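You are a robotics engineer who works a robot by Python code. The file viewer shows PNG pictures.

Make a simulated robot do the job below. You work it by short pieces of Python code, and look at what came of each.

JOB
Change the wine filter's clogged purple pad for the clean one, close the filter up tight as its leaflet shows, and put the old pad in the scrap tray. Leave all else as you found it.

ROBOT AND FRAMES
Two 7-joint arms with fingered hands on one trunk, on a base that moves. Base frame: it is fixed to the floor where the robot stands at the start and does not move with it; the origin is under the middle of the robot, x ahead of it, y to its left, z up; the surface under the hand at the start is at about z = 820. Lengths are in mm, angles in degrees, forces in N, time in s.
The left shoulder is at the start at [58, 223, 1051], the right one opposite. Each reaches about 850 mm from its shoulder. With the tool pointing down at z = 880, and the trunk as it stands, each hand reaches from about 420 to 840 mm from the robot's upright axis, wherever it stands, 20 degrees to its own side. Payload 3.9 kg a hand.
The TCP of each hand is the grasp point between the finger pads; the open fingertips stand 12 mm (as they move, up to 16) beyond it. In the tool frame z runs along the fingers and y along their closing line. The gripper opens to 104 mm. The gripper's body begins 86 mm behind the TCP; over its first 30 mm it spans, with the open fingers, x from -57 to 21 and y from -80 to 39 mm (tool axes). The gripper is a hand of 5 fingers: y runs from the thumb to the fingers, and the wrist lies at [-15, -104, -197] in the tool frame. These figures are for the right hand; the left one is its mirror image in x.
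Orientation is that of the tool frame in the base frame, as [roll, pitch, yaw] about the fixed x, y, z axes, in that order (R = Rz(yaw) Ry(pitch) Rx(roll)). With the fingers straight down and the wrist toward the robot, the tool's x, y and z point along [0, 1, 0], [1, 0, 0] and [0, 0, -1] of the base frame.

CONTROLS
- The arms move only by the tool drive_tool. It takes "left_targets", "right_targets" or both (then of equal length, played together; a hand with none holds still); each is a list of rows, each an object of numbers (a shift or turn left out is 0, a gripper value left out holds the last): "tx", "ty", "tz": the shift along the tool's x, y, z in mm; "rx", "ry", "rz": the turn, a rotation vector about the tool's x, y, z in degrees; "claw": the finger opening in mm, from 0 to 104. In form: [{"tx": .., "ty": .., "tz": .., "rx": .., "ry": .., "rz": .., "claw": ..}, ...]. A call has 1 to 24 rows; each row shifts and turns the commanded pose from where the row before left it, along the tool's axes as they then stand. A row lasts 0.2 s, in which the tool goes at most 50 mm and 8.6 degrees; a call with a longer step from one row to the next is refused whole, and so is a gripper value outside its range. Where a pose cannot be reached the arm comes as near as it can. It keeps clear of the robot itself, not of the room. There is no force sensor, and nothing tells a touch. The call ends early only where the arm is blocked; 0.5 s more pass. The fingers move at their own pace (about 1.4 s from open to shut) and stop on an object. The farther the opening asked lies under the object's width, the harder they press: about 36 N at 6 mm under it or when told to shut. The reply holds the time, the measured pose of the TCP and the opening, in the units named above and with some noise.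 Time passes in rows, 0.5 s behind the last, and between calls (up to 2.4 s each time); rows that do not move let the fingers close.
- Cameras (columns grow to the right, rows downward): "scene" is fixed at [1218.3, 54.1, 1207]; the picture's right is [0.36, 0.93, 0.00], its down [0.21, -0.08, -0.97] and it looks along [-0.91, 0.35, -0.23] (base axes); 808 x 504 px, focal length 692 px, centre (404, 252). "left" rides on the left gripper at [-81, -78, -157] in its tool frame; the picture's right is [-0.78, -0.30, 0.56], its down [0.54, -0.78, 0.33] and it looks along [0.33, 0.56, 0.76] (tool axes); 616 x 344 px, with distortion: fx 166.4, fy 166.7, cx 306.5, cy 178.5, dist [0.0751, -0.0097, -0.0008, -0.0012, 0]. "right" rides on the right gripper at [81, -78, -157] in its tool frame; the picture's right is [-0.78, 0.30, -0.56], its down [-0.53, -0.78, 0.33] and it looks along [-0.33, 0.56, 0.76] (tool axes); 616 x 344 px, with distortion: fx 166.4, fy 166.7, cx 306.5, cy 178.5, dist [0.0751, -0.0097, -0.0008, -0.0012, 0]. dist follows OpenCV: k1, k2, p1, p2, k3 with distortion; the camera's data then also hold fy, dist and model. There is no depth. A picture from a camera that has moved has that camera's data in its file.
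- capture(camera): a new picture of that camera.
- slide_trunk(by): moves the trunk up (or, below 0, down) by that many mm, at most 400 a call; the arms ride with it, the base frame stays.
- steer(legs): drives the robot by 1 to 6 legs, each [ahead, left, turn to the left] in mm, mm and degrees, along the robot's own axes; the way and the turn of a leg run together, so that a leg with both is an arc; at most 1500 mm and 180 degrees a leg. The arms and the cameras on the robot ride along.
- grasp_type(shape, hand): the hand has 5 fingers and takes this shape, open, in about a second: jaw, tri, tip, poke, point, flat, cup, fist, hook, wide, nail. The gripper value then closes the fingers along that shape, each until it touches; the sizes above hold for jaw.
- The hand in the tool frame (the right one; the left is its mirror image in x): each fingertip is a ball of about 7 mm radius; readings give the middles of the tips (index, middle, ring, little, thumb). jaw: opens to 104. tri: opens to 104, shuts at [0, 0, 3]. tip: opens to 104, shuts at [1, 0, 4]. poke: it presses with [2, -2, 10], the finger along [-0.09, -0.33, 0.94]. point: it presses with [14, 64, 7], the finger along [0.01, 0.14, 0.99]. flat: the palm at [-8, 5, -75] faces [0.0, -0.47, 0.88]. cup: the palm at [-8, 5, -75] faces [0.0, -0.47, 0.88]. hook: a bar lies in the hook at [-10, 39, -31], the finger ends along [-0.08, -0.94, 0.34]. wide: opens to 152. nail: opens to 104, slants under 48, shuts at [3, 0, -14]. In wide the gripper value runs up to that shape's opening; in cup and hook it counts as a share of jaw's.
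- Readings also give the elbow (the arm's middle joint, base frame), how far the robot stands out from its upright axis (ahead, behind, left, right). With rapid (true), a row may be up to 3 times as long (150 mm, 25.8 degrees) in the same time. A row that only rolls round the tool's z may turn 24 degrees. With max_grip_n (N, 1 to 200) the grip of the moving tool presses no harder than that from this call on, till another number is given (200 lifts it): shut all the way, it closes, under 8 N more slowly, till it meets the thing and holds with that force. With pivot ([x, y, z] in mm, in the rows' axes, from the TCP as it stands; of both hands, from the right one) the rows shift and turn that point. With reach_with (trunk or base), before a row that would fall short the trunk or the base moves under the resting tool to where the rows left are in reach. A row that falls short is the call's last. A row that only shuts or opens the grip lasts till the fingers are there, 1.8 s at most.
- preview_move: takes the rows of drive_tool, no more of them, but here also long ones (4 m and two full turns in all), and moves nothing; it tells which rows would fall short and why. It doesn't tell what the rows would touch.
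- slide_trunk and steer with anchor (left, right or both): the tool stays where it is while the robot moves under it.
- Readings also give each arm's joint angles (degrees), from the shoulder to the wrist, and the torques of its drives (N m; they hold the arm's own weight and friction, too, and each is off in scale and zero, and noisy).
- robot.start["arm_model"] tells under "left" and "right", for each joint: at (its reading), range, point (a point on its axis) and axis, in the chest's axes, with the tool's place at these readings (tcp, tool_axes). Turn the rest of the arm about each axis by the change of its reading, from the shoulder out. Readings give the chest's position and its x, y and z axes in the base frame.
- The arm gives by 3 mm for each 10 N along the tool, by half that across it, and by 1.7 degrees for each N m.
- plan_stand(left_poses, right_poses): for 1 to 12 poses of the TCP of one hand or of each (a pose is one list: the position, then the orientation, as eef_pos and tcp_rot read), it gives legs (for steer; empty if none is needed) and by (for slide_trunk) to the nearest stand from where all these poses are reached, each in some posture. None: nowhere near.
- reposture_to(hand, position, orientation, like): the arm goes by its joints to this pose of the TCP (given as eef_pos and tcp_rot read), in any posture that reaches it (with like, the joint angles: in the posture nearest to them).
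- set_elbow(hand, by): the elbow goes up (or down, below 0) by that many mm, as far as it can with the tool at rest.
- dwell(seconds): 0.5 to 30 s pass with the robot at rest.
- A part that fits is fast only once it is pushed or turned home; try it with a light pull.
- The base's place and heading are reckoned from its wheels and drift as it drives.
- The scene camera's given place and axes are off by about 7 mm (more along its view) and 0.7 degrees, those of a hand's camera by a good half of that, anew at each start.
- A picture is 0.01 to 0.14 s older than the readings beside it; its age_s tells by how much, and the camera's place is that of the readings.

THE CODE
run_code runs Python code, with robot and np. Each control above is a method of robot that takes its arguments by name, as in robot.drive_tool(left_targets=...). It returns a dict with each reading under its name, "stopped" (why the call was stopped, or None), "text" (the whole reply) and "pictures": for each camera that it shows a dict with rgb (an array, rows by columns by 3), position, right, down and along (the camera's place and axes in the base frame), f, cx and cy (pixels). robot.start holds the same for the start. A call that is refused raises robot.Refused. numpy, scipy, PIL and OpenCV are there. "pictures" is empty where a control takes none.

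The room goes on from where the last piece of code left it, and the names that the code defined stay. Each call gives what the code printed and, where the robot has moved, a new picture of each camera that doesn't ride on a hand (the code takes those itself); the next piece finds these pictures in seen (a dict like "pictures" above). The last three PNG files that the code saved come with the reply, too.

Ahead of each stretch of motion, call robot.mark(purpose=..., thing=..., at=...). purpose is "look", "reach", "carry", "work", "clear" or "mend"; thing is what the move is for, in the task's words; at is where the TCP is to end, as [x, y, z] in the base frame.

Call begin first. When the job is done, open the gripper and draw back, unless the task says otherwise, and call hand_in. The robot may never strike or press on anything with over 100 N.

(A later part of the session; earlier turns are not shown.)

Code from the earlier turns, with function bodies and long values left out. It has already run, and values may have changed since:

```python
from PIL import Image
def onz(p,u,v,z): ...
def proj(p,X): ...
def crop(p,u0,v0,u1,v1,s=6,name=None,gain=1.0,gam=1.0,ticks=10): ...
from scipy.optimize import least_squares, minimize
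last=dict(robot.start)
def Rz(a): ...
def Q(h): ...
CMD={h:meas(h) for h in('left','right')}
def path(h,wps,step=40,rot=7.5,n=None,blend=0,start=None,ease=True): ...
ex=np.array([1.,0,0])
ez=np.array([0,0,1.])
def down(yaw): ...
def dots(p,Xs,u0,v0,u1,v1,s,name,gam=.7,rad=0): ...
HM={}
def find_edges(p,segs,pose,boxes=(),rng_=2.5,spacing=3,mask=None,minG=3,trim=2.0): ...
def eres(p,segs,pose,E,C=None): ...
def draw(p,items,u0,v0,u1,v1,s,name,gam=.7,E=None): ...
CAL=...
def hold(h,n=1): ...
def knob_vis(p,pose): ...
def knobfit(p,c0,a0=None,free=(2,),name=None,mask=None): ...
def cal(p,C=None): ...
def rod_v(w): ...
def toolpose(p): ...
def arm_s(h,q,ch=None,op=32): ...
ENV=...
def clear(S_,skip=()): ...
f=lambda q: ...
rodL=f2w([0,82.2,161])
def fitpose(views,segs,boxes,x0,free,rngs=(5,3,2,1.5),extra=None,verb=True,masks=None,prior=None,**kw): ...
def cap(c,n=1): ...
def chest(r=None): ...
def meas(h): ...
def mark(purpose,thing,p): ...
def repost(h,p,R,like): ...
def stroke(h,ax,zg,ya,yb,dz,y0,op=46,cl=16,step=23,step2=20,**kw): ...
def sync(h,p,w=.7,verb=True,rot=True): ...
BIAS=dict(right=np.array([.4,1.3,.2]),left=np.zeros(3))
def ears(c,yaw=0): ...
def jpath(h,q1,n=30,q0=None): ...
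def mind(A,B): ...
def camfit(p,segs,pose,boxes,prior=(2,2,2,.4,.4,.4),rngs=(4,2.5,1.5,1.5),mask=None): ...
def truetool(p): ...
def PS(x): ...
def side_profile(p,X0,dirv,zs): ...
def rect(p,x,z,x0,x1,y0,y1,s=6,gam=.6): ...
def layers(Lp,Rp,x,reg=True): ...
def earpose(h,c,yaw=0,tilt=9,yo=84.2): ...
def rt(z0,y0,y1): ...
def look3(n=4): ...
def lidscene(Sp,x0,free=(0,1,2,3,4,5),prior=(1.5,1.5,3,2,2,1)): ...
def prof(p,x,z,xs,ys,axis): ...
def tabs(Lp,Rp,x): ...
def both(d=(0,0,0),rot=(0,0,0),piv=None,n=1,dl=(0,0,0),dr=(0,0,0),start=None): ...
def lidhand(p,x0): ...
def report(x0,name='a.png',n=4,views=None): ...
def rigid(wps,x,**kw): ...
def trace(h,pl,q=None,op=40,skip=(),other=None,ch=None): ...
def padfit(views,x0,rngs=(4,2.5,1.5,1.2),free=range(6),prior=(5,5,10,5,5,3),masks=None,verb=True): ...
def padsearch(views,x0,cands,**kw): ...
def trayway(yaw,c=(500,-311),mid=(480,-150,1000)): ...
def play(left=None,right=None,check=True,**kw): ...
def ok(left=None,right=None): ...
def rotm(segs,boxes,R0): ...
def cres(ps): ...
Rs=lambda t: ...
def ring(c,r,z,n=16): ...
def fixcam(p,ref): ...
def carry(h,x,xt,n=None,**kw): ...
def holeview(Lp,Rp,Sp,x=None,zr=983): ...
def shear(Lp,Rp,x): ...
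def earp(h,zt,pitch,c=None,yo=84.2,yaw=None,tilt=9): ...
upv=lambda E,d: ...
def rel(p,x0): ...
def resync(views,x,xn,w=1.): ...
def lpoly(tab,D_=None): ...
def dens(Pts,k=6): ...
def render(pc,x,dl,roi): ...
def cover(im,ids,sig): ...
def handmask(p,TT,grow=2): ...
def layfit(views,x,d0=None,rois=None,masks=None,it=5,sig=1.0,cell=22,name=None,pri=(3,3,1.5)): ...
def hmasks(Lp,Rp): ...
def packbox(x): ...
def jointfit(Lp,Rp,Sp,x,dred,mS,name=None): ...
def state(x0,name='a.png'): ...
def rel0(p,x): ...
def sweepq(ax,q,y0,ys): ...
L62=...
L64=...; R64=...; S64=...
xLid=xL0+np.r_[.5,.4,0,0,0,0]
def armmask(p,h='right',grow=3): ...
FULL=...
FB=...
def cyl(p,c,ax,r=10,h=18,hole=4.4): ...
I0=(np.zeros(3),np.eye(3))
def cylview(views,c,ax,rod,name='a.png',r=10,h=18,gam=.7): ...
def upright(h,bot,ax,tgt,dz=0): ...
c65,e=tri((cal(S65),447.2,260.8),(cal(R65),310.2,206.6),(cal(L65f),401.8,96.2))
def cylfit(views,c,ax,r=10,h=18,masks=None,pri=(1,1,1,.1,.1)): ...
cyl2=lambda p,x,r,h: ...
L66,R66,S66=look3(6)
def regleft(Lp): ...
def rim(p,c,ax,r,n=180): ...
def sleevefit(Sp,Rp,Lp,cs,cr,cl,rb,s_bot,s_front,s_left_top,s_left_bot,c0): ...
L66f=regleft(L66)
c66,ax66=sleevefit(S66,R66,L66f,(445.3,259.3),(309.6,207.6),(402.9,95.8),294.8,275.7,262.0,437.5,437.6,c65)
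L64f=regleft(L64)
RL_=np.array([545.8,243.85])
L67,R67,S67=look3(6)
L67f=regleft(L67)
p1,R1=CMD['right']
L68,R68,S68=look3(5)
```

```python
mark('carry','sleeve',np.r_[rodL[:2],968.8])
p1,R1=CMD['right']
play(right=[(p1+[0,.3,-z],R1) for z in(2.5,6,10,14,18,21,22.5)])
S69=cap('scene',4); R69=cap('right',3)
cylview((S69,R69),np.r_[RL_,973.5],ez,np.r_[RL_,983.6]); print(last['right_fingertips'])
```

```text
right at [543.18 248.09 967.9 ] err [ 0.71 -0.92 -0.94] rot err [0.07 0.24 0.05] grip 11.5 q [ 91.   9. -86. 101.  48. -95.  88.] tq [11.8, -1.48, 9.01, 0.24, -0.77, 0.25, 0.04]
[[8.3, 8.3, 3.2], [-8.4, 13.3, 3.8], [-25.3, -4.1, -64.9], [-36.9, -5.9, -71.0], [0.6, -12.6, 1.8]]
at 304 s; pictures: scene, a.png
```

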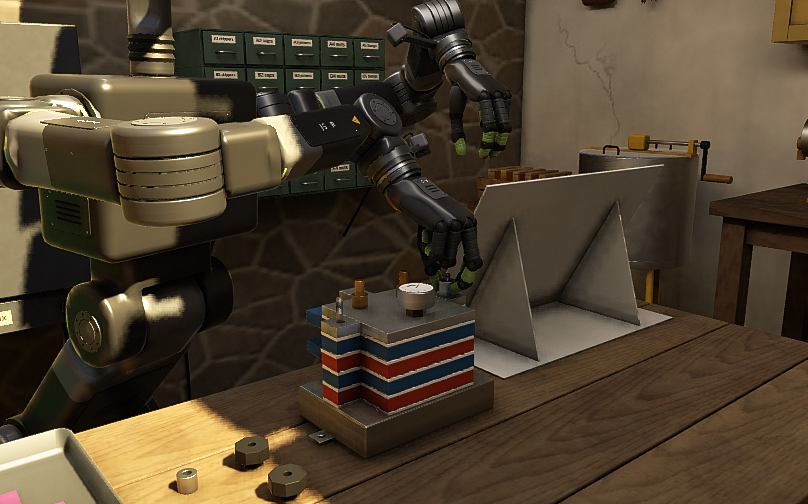

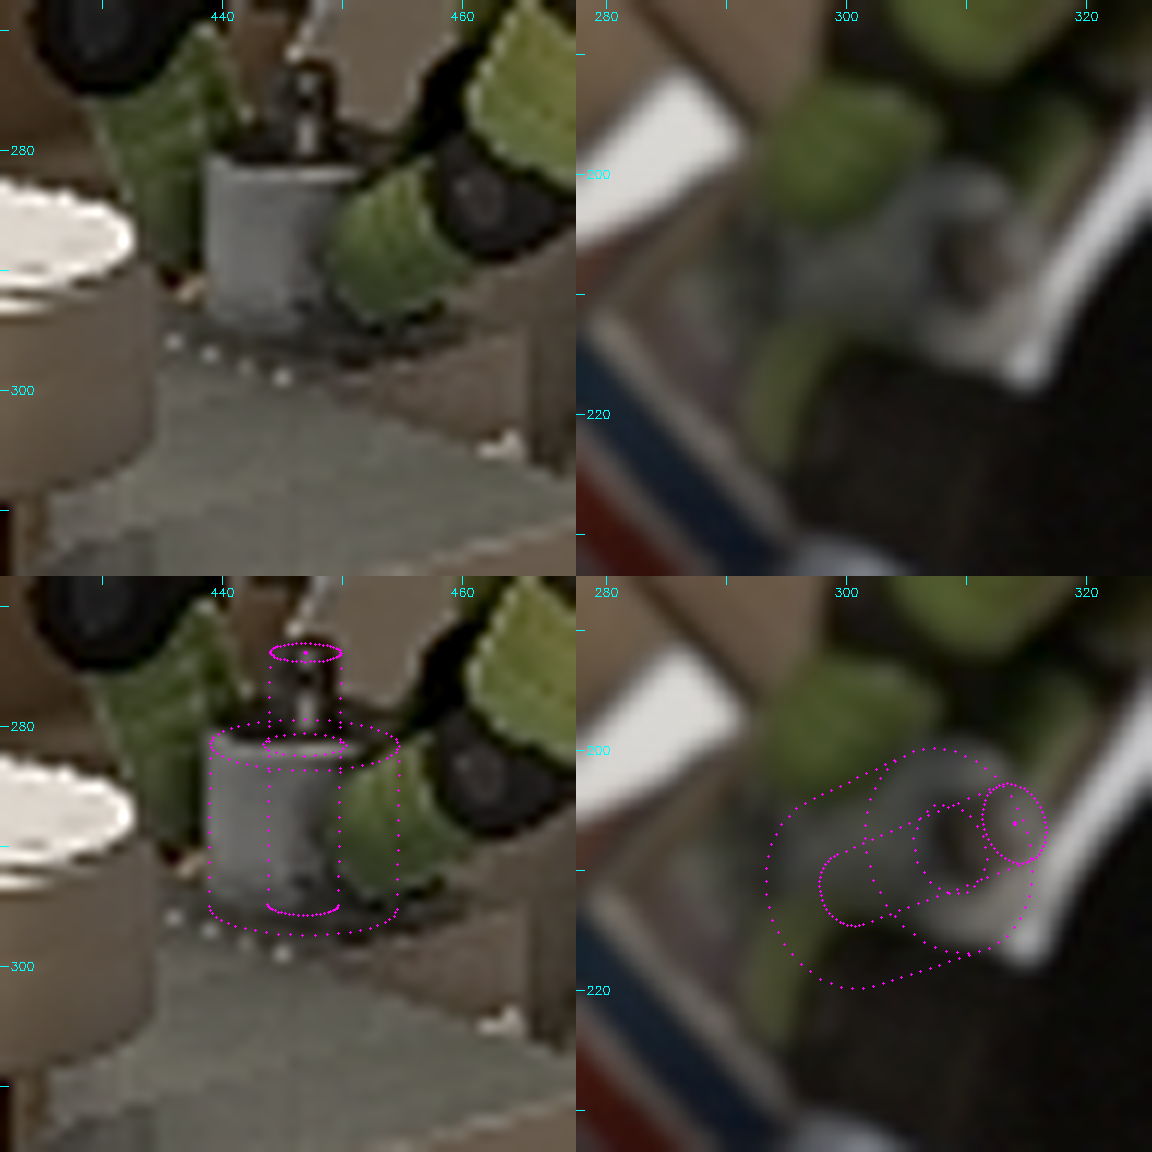

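```python
p1,R1=CMD['right']; sR=np.array([544.5,-107.8,833.6])
w=path('right',[(p1+[0,0,55],R1),((535,150,1040),down(18)),((535,-10,1020),down(18)),(sR+[0,0,95],down(20)),(sR+[0,0,42],down(20))],blend=22,step=42)
d,qs=trace('right',w+[(sR,down(20))],skip=('parts','stack','rodL'),op=36); print(d,f(qs[-1]),qs[:,3].max())
if d['ikerr']==0 and ok(right=w):
    mark('clear','sleeve',p1+[0,0,55]); play(right=hold('right')+w[:2],rc=[34],quiet=True)
    mark('reach','sleeve',sR); play(right=w[2:],rc=[38])
    R70=cap('right',4); S70=cap('scene',4)
    dots(R70,[sR*[1,1,0]+[0,0,838.2]],255,170,345,250,9,'a.png',rad=10); crop(S70,410,260,490,320,10,'b.png',gam=.6)
```

```text
{'rodR': 37, 'rack': 140, 'tray': 37, 'gauge': 35, 'nipL': 30, 'nipR': 39, 'leaf': 65, 'ikerr': 0} [63, 77, -86, 135, 31, -61, 72] 140.6450814444353
right at [ 546.52 -108.71  874.4 ] err [ 2.02 -0.91 -1.2 ] rot err [-0.16  0.15 -0.  ] grip 37.2 q [ 67.  79. -81. 138.  40. -65.  67.] tq [6.0, 4.93, 7.57, 1.73, -0.6, 0.11, 0.05]
at 309 s; pictures: scene, a.png, b.png
```

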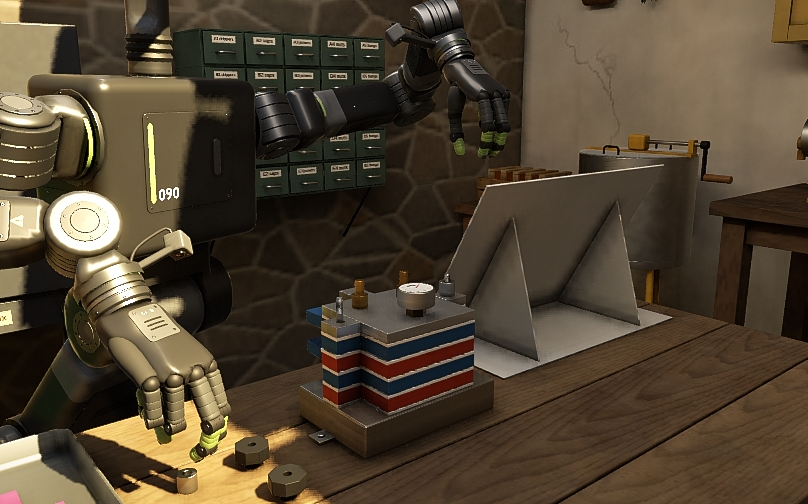

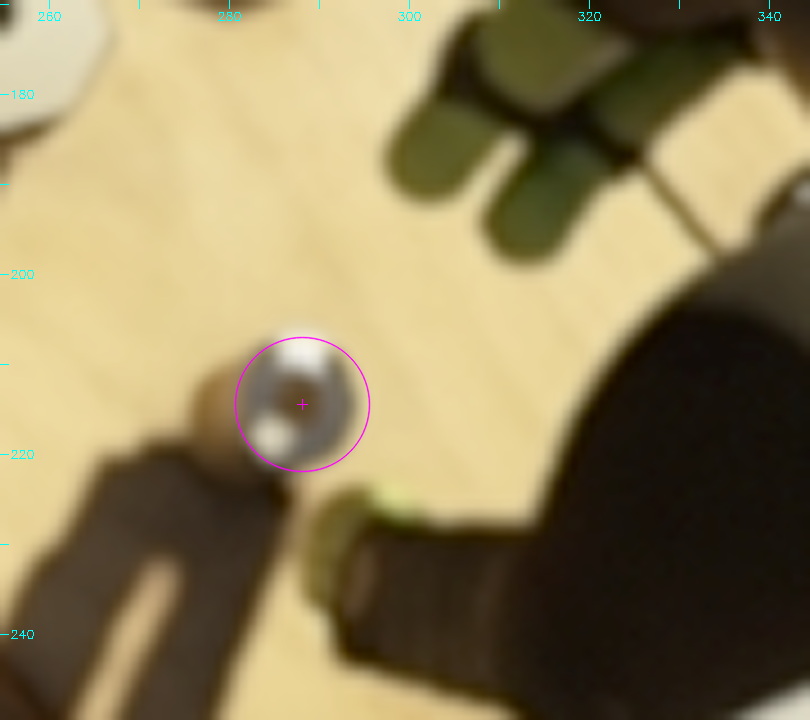

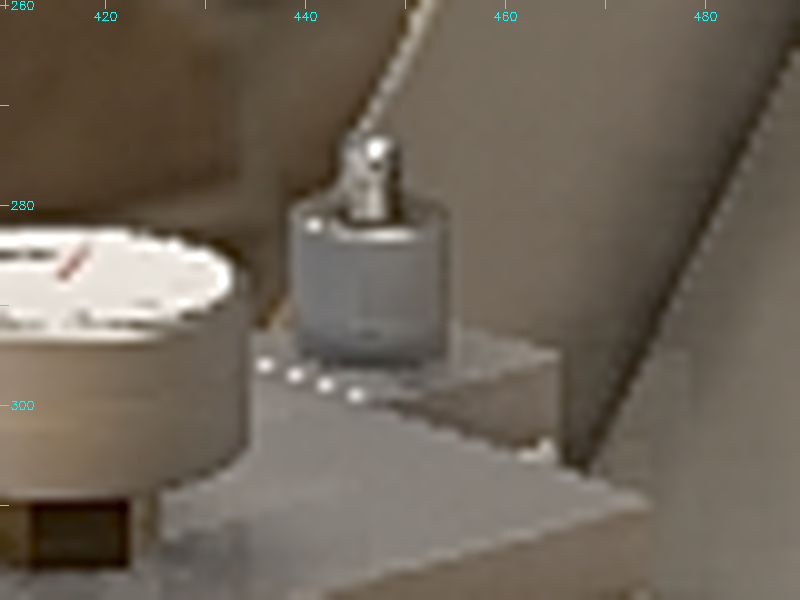

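```python
c=onz(cal(R70),287.6,214.3,838.2); pt=toolpose(R70)[0]; print(c,pt,meas('right')[0])
g=CMD['right'][0]+(c-pt)*[1,1,0]; g[2]=CMD['right'][0][2]-((pt[2]+meas('right')[0][2])/2-833.0); g=g+down(20)@[-.8,0,0]; print(g)
dn=path('right',[(g+[0,0,22],down(20)),(g,down(20))],step=16,blend=5)
play(right=dn+[dn[-1]],rc=[None]*len(dn)+[6],max_grip_n=10)
R71=cap('right',3); print(last['right_fingertips']); pt,Rt=toolpose(R71)
a=crop(R71,275,178,331,234,10,None,gam=.8); Image.fromarray(a).save('b.png')
off=CMD['right'][0]-(pt+meas('right')[0]+BIAS['right'])/2; print('off',off)
RR_=np.array([545.82,79.67])
b=path('right',[(g+[0,0,50],down(20)),((548,-10,1015),down(18)),((546,72,1022),down(18)),(np.r_[RR_+[-1,1.5]+off[:2],1002],down(18))],blend=22,step=40)
d,qs=trace('right',b+[(np.r_[RR_,968.8],down(18))],skip=('parts','stack','rodR'),op=20); print(d,f(qs[-1]),qs[:,3].max())
print([{k:round(v) for k,v in clear(np.array([[*(p-[0,0,4]),14]])).items() if k in('stack','rodR')} for p,R in b[2:]])
mark('carry','sleeve',np.r_[RR_,968.8])
if last['right_grip_width']>9 and d['ikerr']==0 and ok(right=b):
    play(right=b)
    L72,R72,S72=look3(6); E1=camfit(R72,FULL,PS(xLid),FB,rngs=(4,2.5,1.5)); L72f=regleft(L72)
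    cylview((S72,R72,L72f),np.r_[RR_,1007.5],ez,np.r_[RR_,983.6]); print(last['right_fingertips'])
```

```text
[ 544.06 -107.07  838.2 ] [ 545.79 -106.51  874.42] [ 546.52 -108.71  874.4 ]
[ 543.04 -109.11  834.19]
right at [ 542.98 -111.44  834.4 ] err [-0.06 -2.32  0.21] rot err [-0.16  0.15 -0.  ] grip 14.5 q [ 61.  78. -84. 135.  32. -60.  71.] tq [6.16, 6.5, 7.28, 2.48, -0.61, 0.13, 0.09]
[[9.6, 13.5, 3.2], [-9.6, 11.9, 3.2], [-24.8, -6.6, -60.8], [-35.8, -7.4, -67.1], [-0.2, -12.4, 2.1]]
off [ 0.    1.38 -0.21]
{'rodL': 133, 'rack': 151, 'tray': 52, 'gauge': 34, 'nipL': 92, 'nipR': 37, 'leaf': 203, 'ikerr': 0} [84, 37, -77, 126, 51, -97, 82] 139.71875442871985
[{'rodR': 141, 'stack': 129}, {'rodR': 117, 'stack': 105}, {'rodR': 94, 'stack': 85}, {'rodR': 70, 'stack': 72}, {'rodR': 38, 'stack': 52}, {'rodR': 14, 'stack': 42}, {'rodR': 0, 'stack': 28}]
right at [ 543.73   80.64 1001.9 ] err [-1.09 -1.91 -0.1 ] rot err [-0.1  -0.03  0.3 ] grip 13.5 q [ 89.  38. -76. 126.  57. -98.  82.] tq [10.16, 0.95, 8.29, 0.02, -0.79, 0.03, 0.07]
right camfit [ 2.64  1.1   2.26 -0.58  0.84  0.06] 264 med 0.23
left reg [-0.47  0.37  0.84  0.01  0.02 -0.04] 315
[[8.8, 12.4, 4.1], [-9.2, 11.3, 3.5], [-25.2, -3.5, -65.2], [-36.9, -5.4, -70.6], [-0.2, -12.4, 2.1]]
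at 315 s; pictures: scene, b.png, a.png
```

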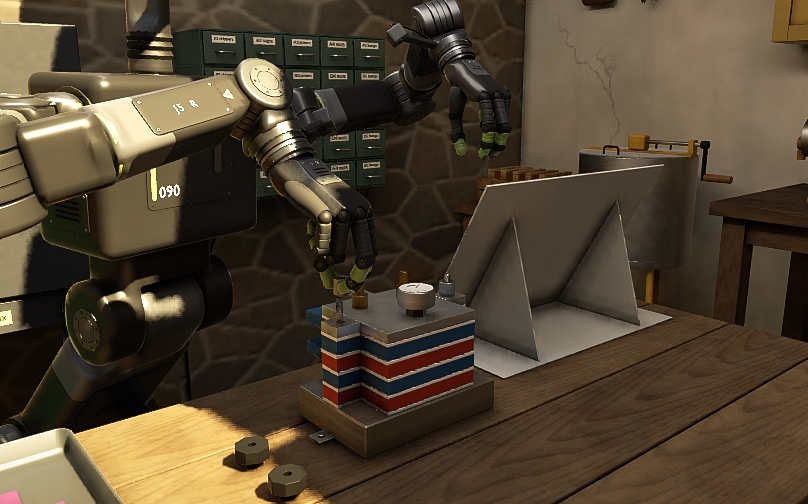

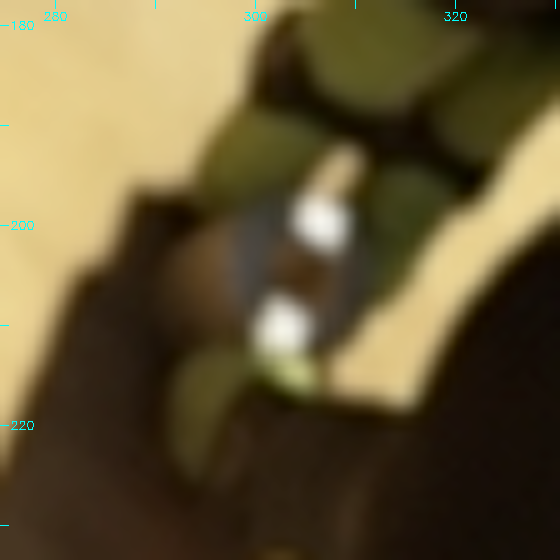

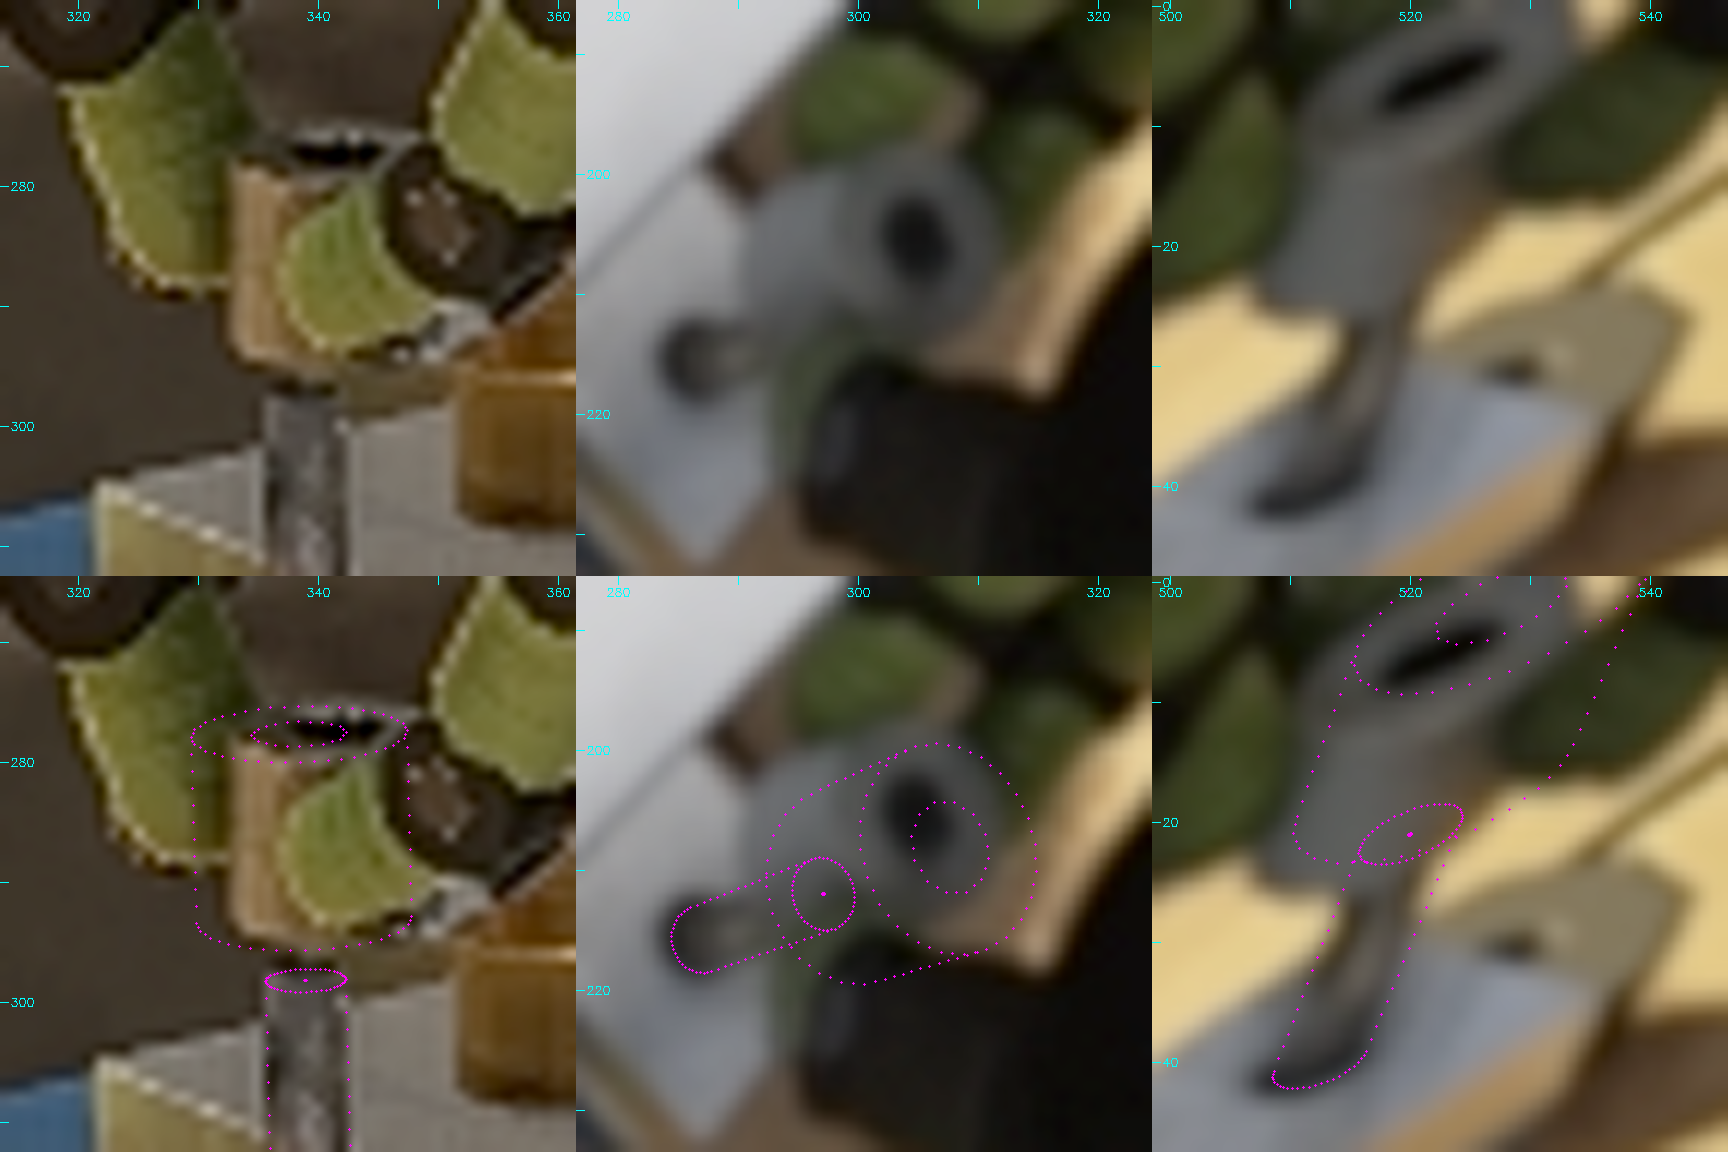

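```python
c72,ax72=sleevefit(S72,R72,L72f,(341.6,277.2),(304.8,205.4),(523.3,5.6),290.0,295.3,279.3,332.7,332.6,np.r_[RR_,1007])
p1,R1=upright('right',c72-18*ax72,ax72,np.r_[RR_,986.8])
play(right=path('right',[(p1,R1)],n=2))
L73,R73,S73=look3(6); E1=camfit(R73,FULL,PS(xLid),FB,rngs=(4,2.5,1.5)); L73f=regleft(L73)
cylview((S73,R73,L73f),np.r_[RR_,1004.8],ez,np.r_[RR_,984.3]); print(last['right_fingertips'])
```

```text
top [ 545.52   84.15 1007.1 ] ax [-0.01  0.04  1.  ] bottom [545.72  83.34 989.12] res [ 0.1  0.3  0.1  0.1 -0.1 -0.5  0.2 -0.1 -0.  -0.1 -0. ]
right at [545.32  76.85 999.6 ] err [ 0.26 -1.45 -0.04] rot err [-0.14 -0.05  0.2 ] grip 13.5 q [ 88.  40. -75. 127.  56. -95.  82.] tq [10.23, 1.05, 7.98, -0.25, -0.98, 0.19, 0.06]
right camfit [ 2.85  2.27  0.55 -0.58  0.78 -0.07] 272 med 0.22
left reg [-0.05  0.25  0.63  0.01  0.05 -0.04] 317
[[8.8, 12.4, 4.1], [-9.2, 11.3, 3.5], [-25.2, -3.5, -65.2], [-36.9, -5.4, -70.6], [-0.2, -12.4, 2.1]]
at 316 s; pictures: scene, a.png
```

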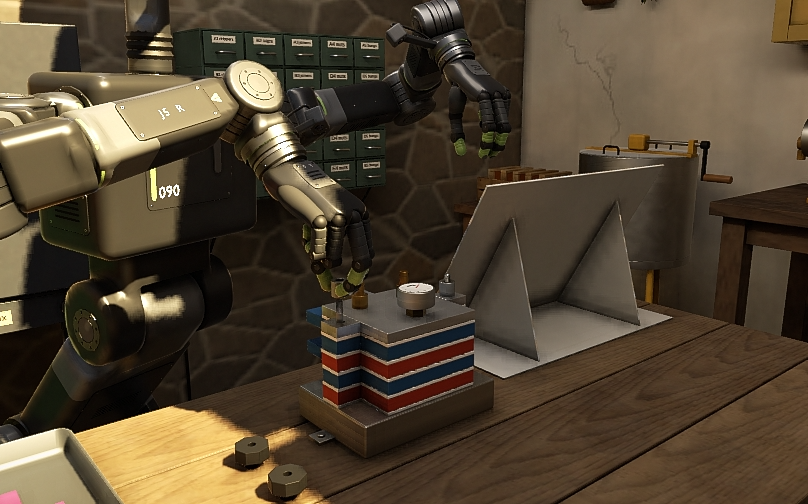

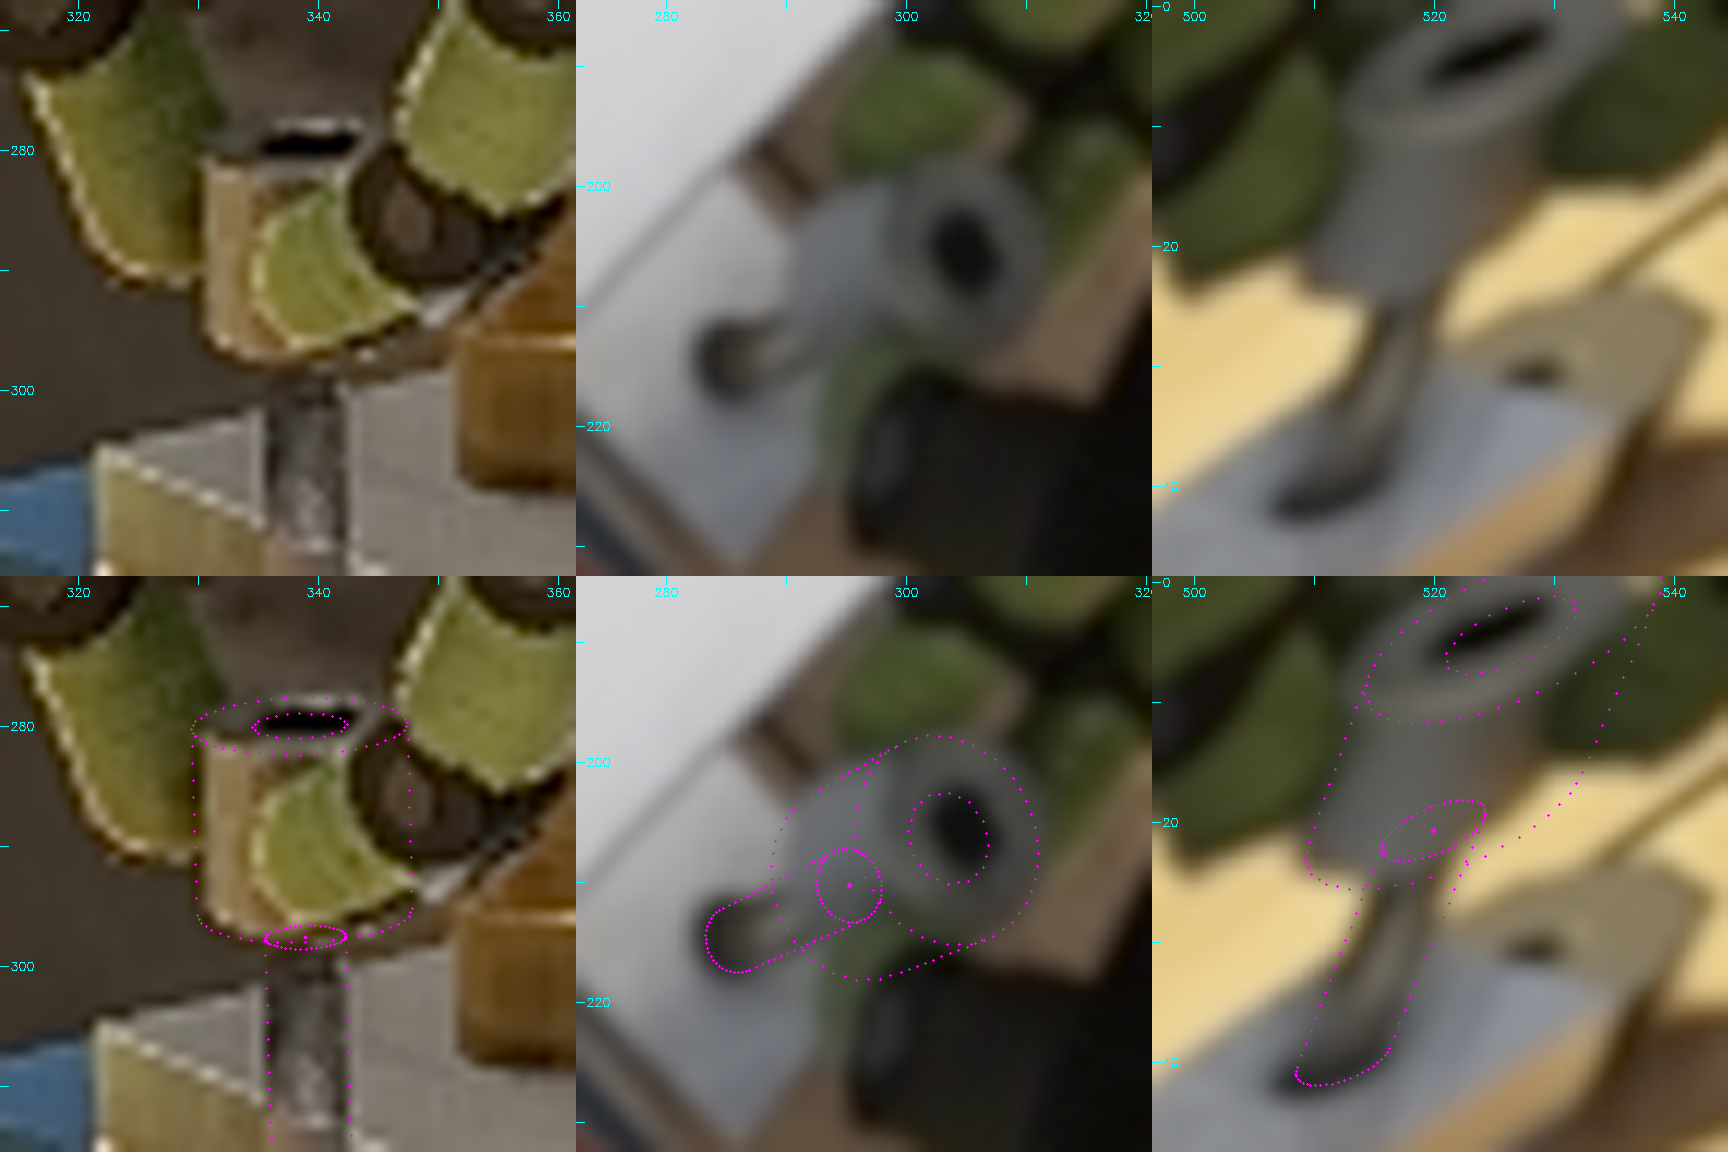

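```python
c73,ax73=sleevefit(S73,R73,L73f,(339.3,279.4),(304.8,205.5),(525.3,4.3),289.8,297.5,281.7,330.3,330.4,np.r_[RR_,1005])
b73=c73-18*ax73; p1,R1=CMD['right']; p1=p1+np.r_[RR_-b73[:2],-.7]
play(right=[(p1,R1)]*2+[(p1-[0,0,z],R1) for z in(1.3,2.6,4,6)])
L74,R74,S74=look3(4); E1=camfit(R74,FULL,PS(xLid),FB,rngs=(4,2.5,1.5)); L74f=regleft(L74)
cylview((S74,R74,L74f),np.r_[RR_,998.5],ez,np.r_[RR_,984.3]); print(last['right_fingertips'])
```

```text
top [ 547.05   79.97 1005.56] ax [-0.01  0.03  1.  ] bottom [547.26  79.35 987.57] res [ 0.1  0.5 -1.2 -0.5  0.   0.1  0.  -0.   0.   0.2 -1.1]
right at [546.05  76.19 994.4 ] err [ 2.42 -2.42  1.46] rot err [-0.14 -0.05  0.2 ] grip 13.5 q [ 87.  40. -76. 128.  55. -95.  82.] tq [9.7, 1.11, 8.25, -0.01, -0.93, 0.19, 0.01]
right camfit [ 2.56  1.74  0.71 -0.47  0.9  -0.08] 280 med 0.24
left reg [-0.74  0.21  0.67  0.04 -0.01 -0.07] 318
[[8.8, 12.4, 4.1], [-9.2, 11.3, 3.5], [-25.2, -3.5, -65.2], [-36.9, -5.4, -70.6], [-1.3, -12.6, 1.9]]
at 317 s; pictures: scene, a.png
```

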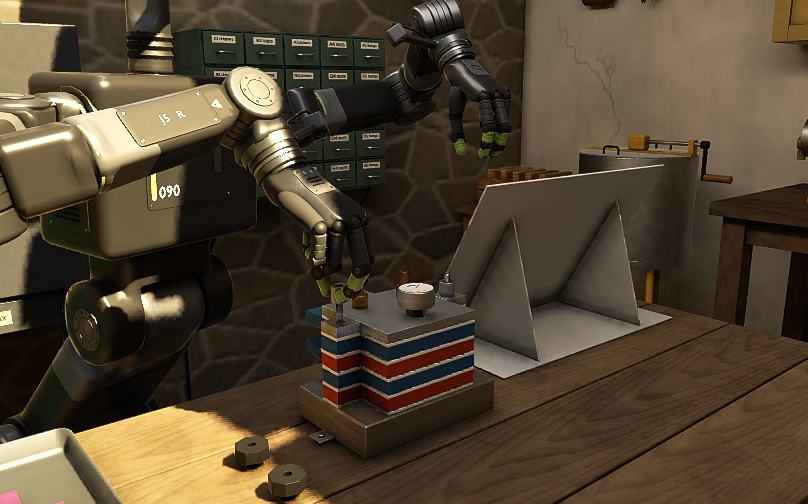

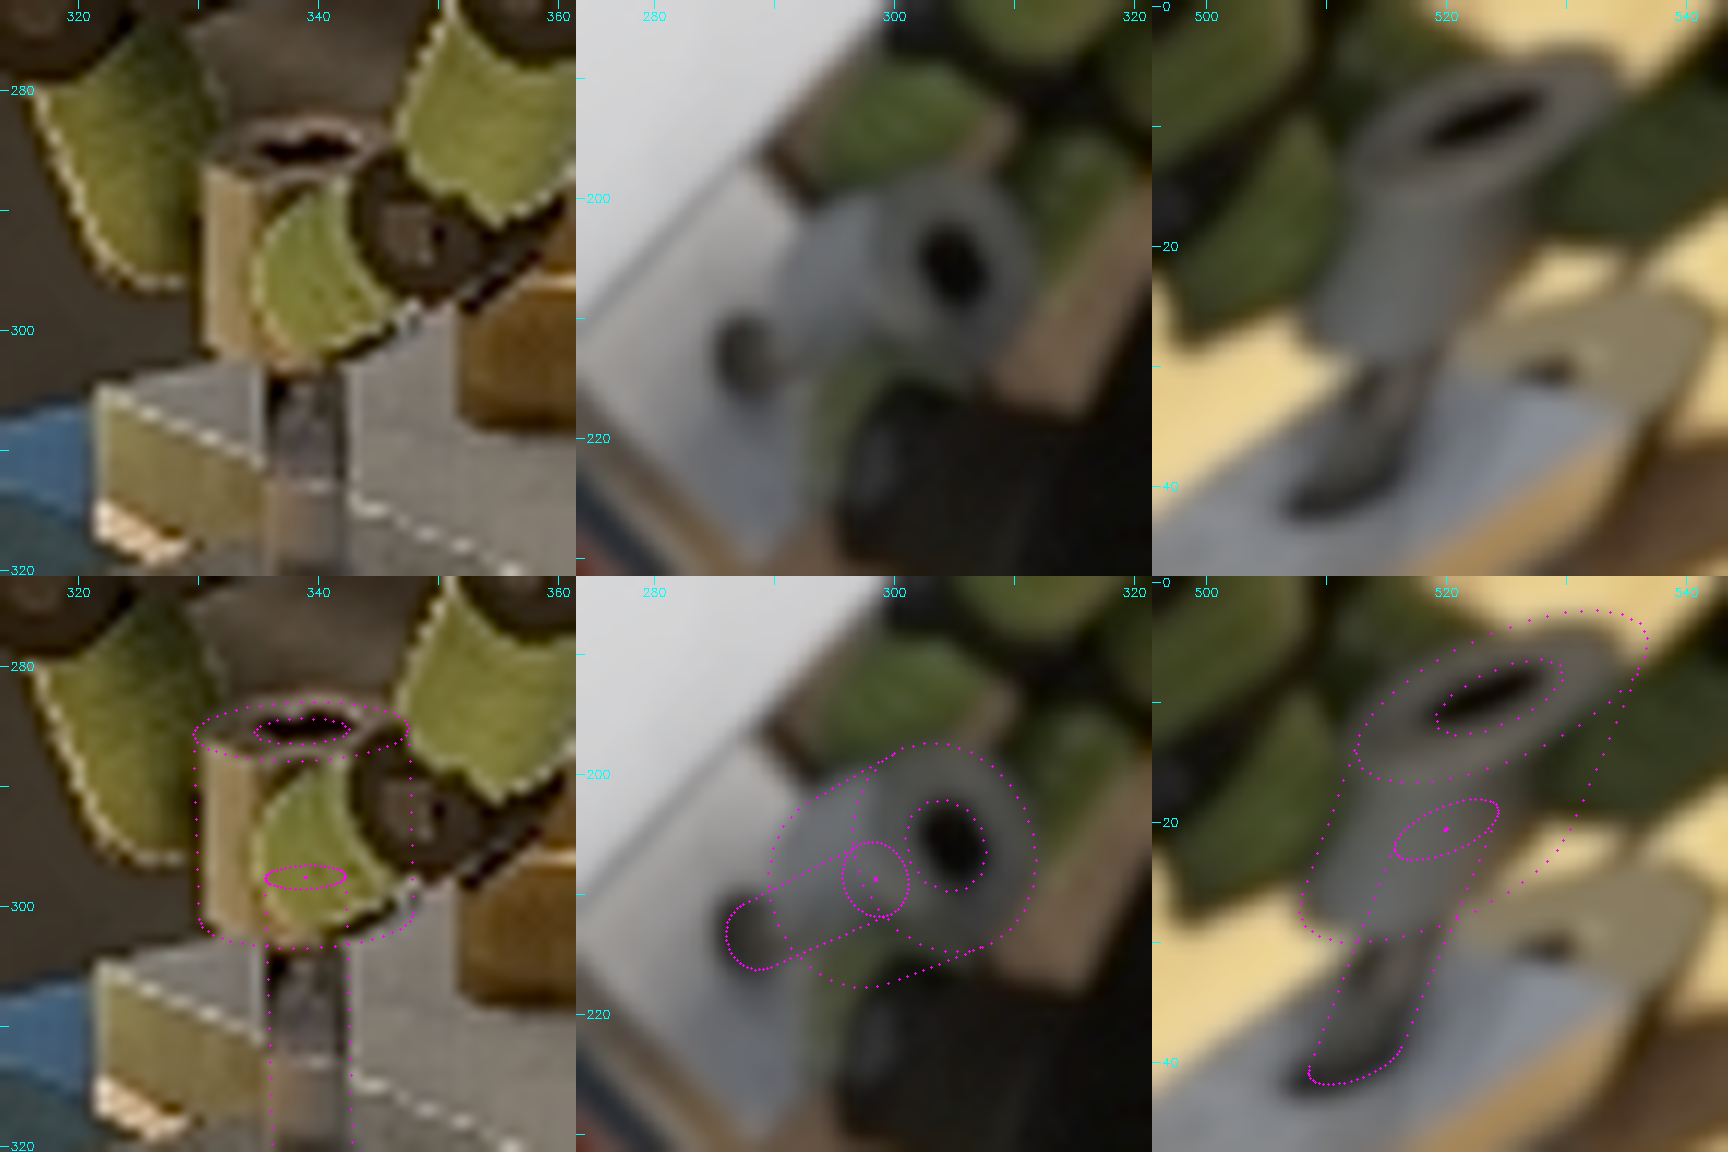

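```python
p1,R1=CMD['right']
play(right=[(p1+[.3,0,-z],R1) for z in(2.5,6,10,14,18,21.5,24)])
S75=cap('scene',3); crop(S75,310,285,370,335,10,'b.png',gam=.6)
if abs(meas('right')[0][2]-CMD['right'][0][2])<2.8:
    p1,R1=CMD['right']; kT=np.array([617,-33,839.5])
    w=path('right',[(p1+[0,0,48],R1),((600,-10,1005),down(25)),(kT+[0,0,90],down(30)),(kT+[0,0,42],down(30))],blend=20,step=40)
    d,qs=trace('right',w+[(kT,down(30))],skip=('parts','stack','rodR'),op=44); print(d,f(qs[-1]),qs[:,3].max())
    print([round(clear(arm_s('right',q,None,46)[0])['stack']) for q in qs])
    if d['ikerr']==0 and ok(right=w):
        mark('clear','sleeve',p1+[0,0,48]); play(right=hold('right')+w[:2],rc=[34],quiet=True)
        mark('reach','knob',kT); play(right=w[2:],rc=[50])
        R76=cap('right',4); S76=cap('scene',4)
        print(knobfit(R76,[617,-33,844.2],free=(0,1),name='a.png'),knobfit(S76,[617,-33,844.2],free=(0,1))); crop(S76,300,260,480,340,6,'c.png',gam=.6); print(toolpose(R76)[0])
```

```text
right at [543.96  76.57 969.8 ] err [ 0.04 -2.05  0.86] rot err [-0.04 -0.01  0.1 ] grip 13.5 q [ 84.  40. -78. 128.  51. -93.  83.] tq [10.2, -0.06, 8.12, 0.33, -0.72, 0.02, 0.09]
{'rodL': 135, 'rack': 75, 'tray': 107, 'gauge': 35, 'nipL': 96, 'nipR': 42, 'leaf': 217, 'ikerr': 0} [67, 61, -81, 118, 43, -59, 54] 127.07457962728914
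[21, 49, 46, 56, 57, 63, 66, 66, 61]
right at [616.83 -34.64 881.4 ] err [-0.17 -1.64 -0.1 ] rot err [-0.15  0.26  0.3 ] grip 49.5 q [ 71.  63. -78. 120.  50. -63.  51.] tq [8.89, 3.37, 8.78, 1.65, -0.67, 0.24, 0.1]
(array([617.49, -31.44, 845.7 ]), np.float64(35.5), 18) (array([620.45, -34.54, 844.2 ]), np.float64(28.3), 45)
[617.49 -34.71 881.29]
at 323 s; pictures: scene, b.png, a.png, c.png
```

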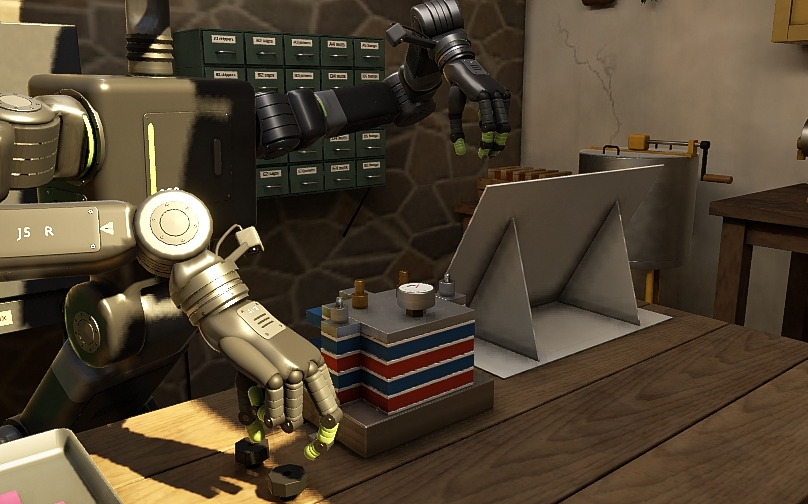

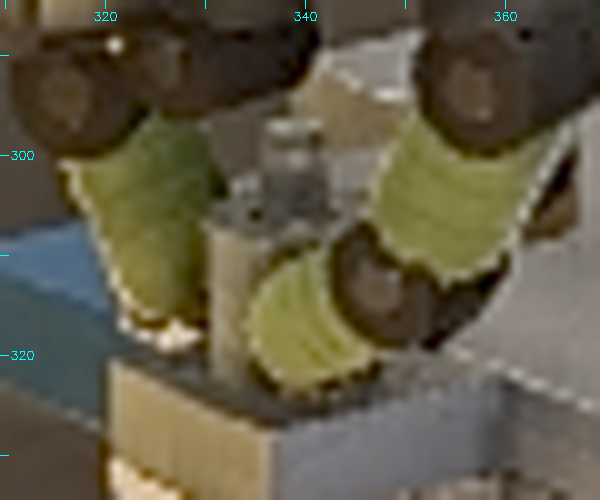

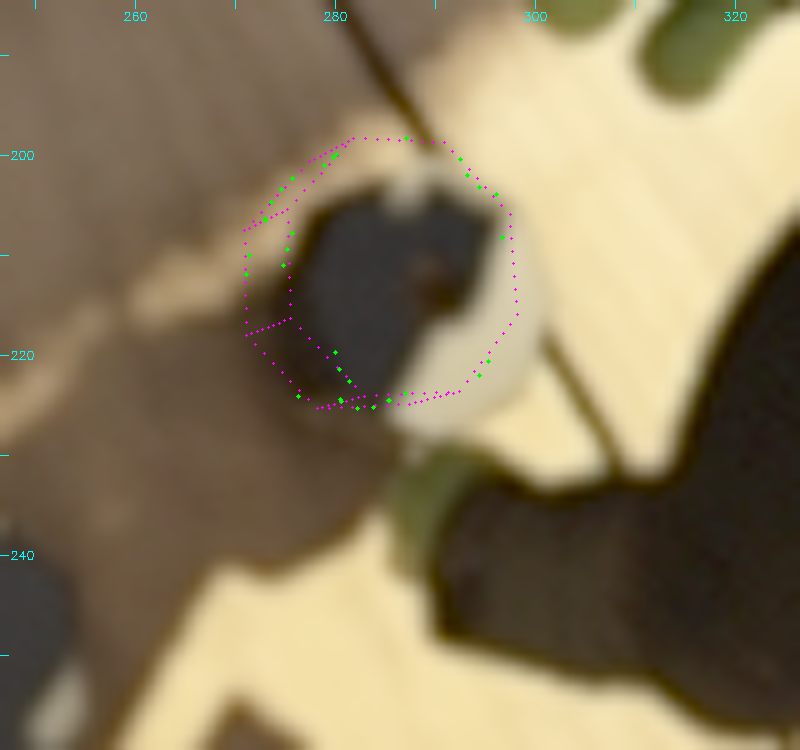

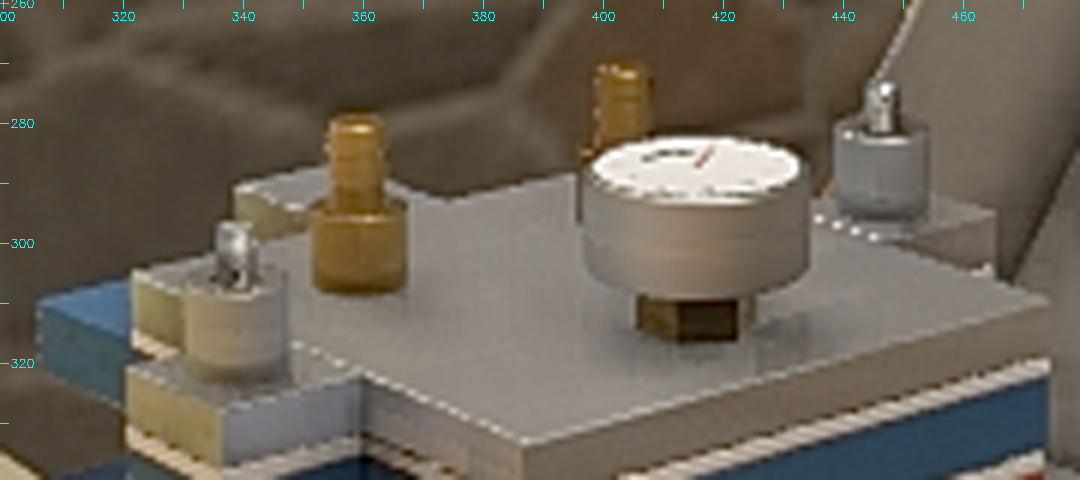

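```python
c=onz(cal(R76),289.3,214.2,844.2); pt=toolpose(R76)[0]; print(c,pt,meas('right')[0])
YK=50
g=CMD['right'][0]+(c-pt)*[1,1,0]; g[2]=CMD['right'][0][2]-((pt[2]+meas('right')[0][2])/2-840.0); print(g)
dn=path('right',[(g+[0,0,20],down(YK-5)),(g,down(YK))],step=16,rot=8,blend=5)
ENV['slvR']=([535,69,955],[557,91,984.5]); ENV['slvL']=([535,233,955],[557,255,984.5])
print(trace('right',dn,skip=('parts',),op=50)[0])
play(right=dn+[dn[-1]],rc=[None]*len(dn)+[18],max_grip_n=14)
R77=cap('right',3); print(last['right_fingertips']); pt,Rt=toolpose(R77)
a=crop(R77,275,178,331,234,10,None,gam=.6); Image.fromarray(a).save('b.png')
off=CMD['right'][0]-(pt+meas('right')[0]+BIAS['right'])/2; print('off',off)
Y0=112
b=path('right',[(g+[0,-3,55],down(YK)),((595,-20,1030),down(68)),((545,150,1052),down(98)),((545,238,1040),down(Y0)),(np.r_[RL_+off[:2],1010.5],down(Y0))],blend=25,step=40)
d,qs=trace('right',b+[(np.r_[RL_,998],down(Y0))],skip=('parts','rodL','slvL'),op=32,other=arm_s('left',Q('left'))[0]); print(d,f(qs[-1]))
print([round(min(v for k,v in clear(np.array([[*(p-[0,0,3]),19],[*(p-[0,0,12]),12]])).items() if k not in('parts','rodL','slvL'))) for p,R in b])
mark('carry','knob',np.r_[RL_,998])
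if last['right_grip_width']>24 and d['ikerr']==0 and ok(right=b):
    play(right=b)
    L78,R78,S78=look3(6); E1=camfit(R78,FULL,PS(xLid),FB,rngs=(4,2.5,1.5)); L78f=regleft(L78)
    def knobview(views,c,ax,rod,ang_=0,name='a.png',gam=.6,w=28):
        ax=np.array(ax,float); ax/=np.linalg.norm(ax); wv=np.cross(ez,ax); Rk_=rod_v(wv+1e-12)@Rz(ang_+1e-9); ims=[]
        for p in views:
            u,v=proj(cal(p),c-[0,0,16]).astype(int); bx=(u-w,max(0,v-w),u+w,max(0,v-w)+2*w)
            it=[(knob_vis(p,(c,Rk_)),(c,Rk_),[]),(cyl(p,c-14*ax,ax,HUB,10,.1)[36:]+cyl(p,c,ax,4,.1,.1)[:24]+cyl(p,rod,ez,3.75,11,.1),I0,[])]
            ims.append(np.vstack([crop(p,*bx,10,None,gam=gam),draw(p,it,*bx,10,None,gam=gam)]))
        Image.fromarray(np.hstack(ims)).save(name)
    HUB=9
    knobview((S78,R78,L78f),np.r_[RL_,1014.5],ez,np.r_[RL_,984.3],28+Y0-YK); print(last['right_fingertips'])
```

```text
[618.5  -36.97 844.2 ] [617.49 -34.71 881.29] [616.83 -34.64 881.4 ]
[618.01 -35.26 840.16]
{'rodR': 88, 'rodL': 236, 'stack': 49, 'rack': 74, 'tray': 96, 'gauge': 147, 'nipL': 183, 'nipR': 119, 'slvR': 81, 'slvL': 230, 'leaf': 322, 'ikerr': 0}
right at [618.04 -38.62 840.1 ] err [ 0.04 -3.37 -0.06] rot err [ 0.08 -0.06 -0.2 ] grip 29.8 q [ 69.  65. -82. 113.  61. -46.  23.] tq [8.73, 4.96, 8.86, 1.77, -0.24, 0.48, 0.0]
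[[8.3, 20.4, 4.3], [-9.3, 22.0, 4.6], [-25.0, -6.6, -60.3], [-36.2, -8.7, -66.2], [0.4, -23.1, 2.7]]
off [0.01 1.79 0.27]
{'rodR': 48, 'stack': 31, 'rack': 83, 'tray': 107, 'gauge': 31, 'nipL': 30, 'nipR': 56, 'slvR': 46, 'leaf': 40, 'ikerr': 0, 'other': 158} [88, 15, -75, 78, 102, -72, -34]
[80, 81, 76, 73, 82, 61, 38, 36, 38, 37, 37, 38, 30]
right at [ 548.28  243.45 1011.  ] err [ 2.47 -2.19  0.5 ] rot err [-0.09 -0.04 -0.3 ] grip 29.3 q [ 89.  16. -74.  79. 102. -73. -33.] tq [13.76, 0.04, 9.08, 1.07, 0.47, 0.4, 0.09]
right camfit [-0.65  2.    0.1  -0.55  0.07  0.05] 218 med 0.21
left reg [-0.44  0.36  0.25 -0.04  0.16 -0.1 ] 286
[[9.5, 20.0, 4.1], [-8.4, 21.6, 3.3], [-24.5, -4.9, -65.3], [-36.6, -6.2, -71.2], [0.6, -23.3, 3.1]]
at 330 s; pictures: scene, b.png, a.png
```

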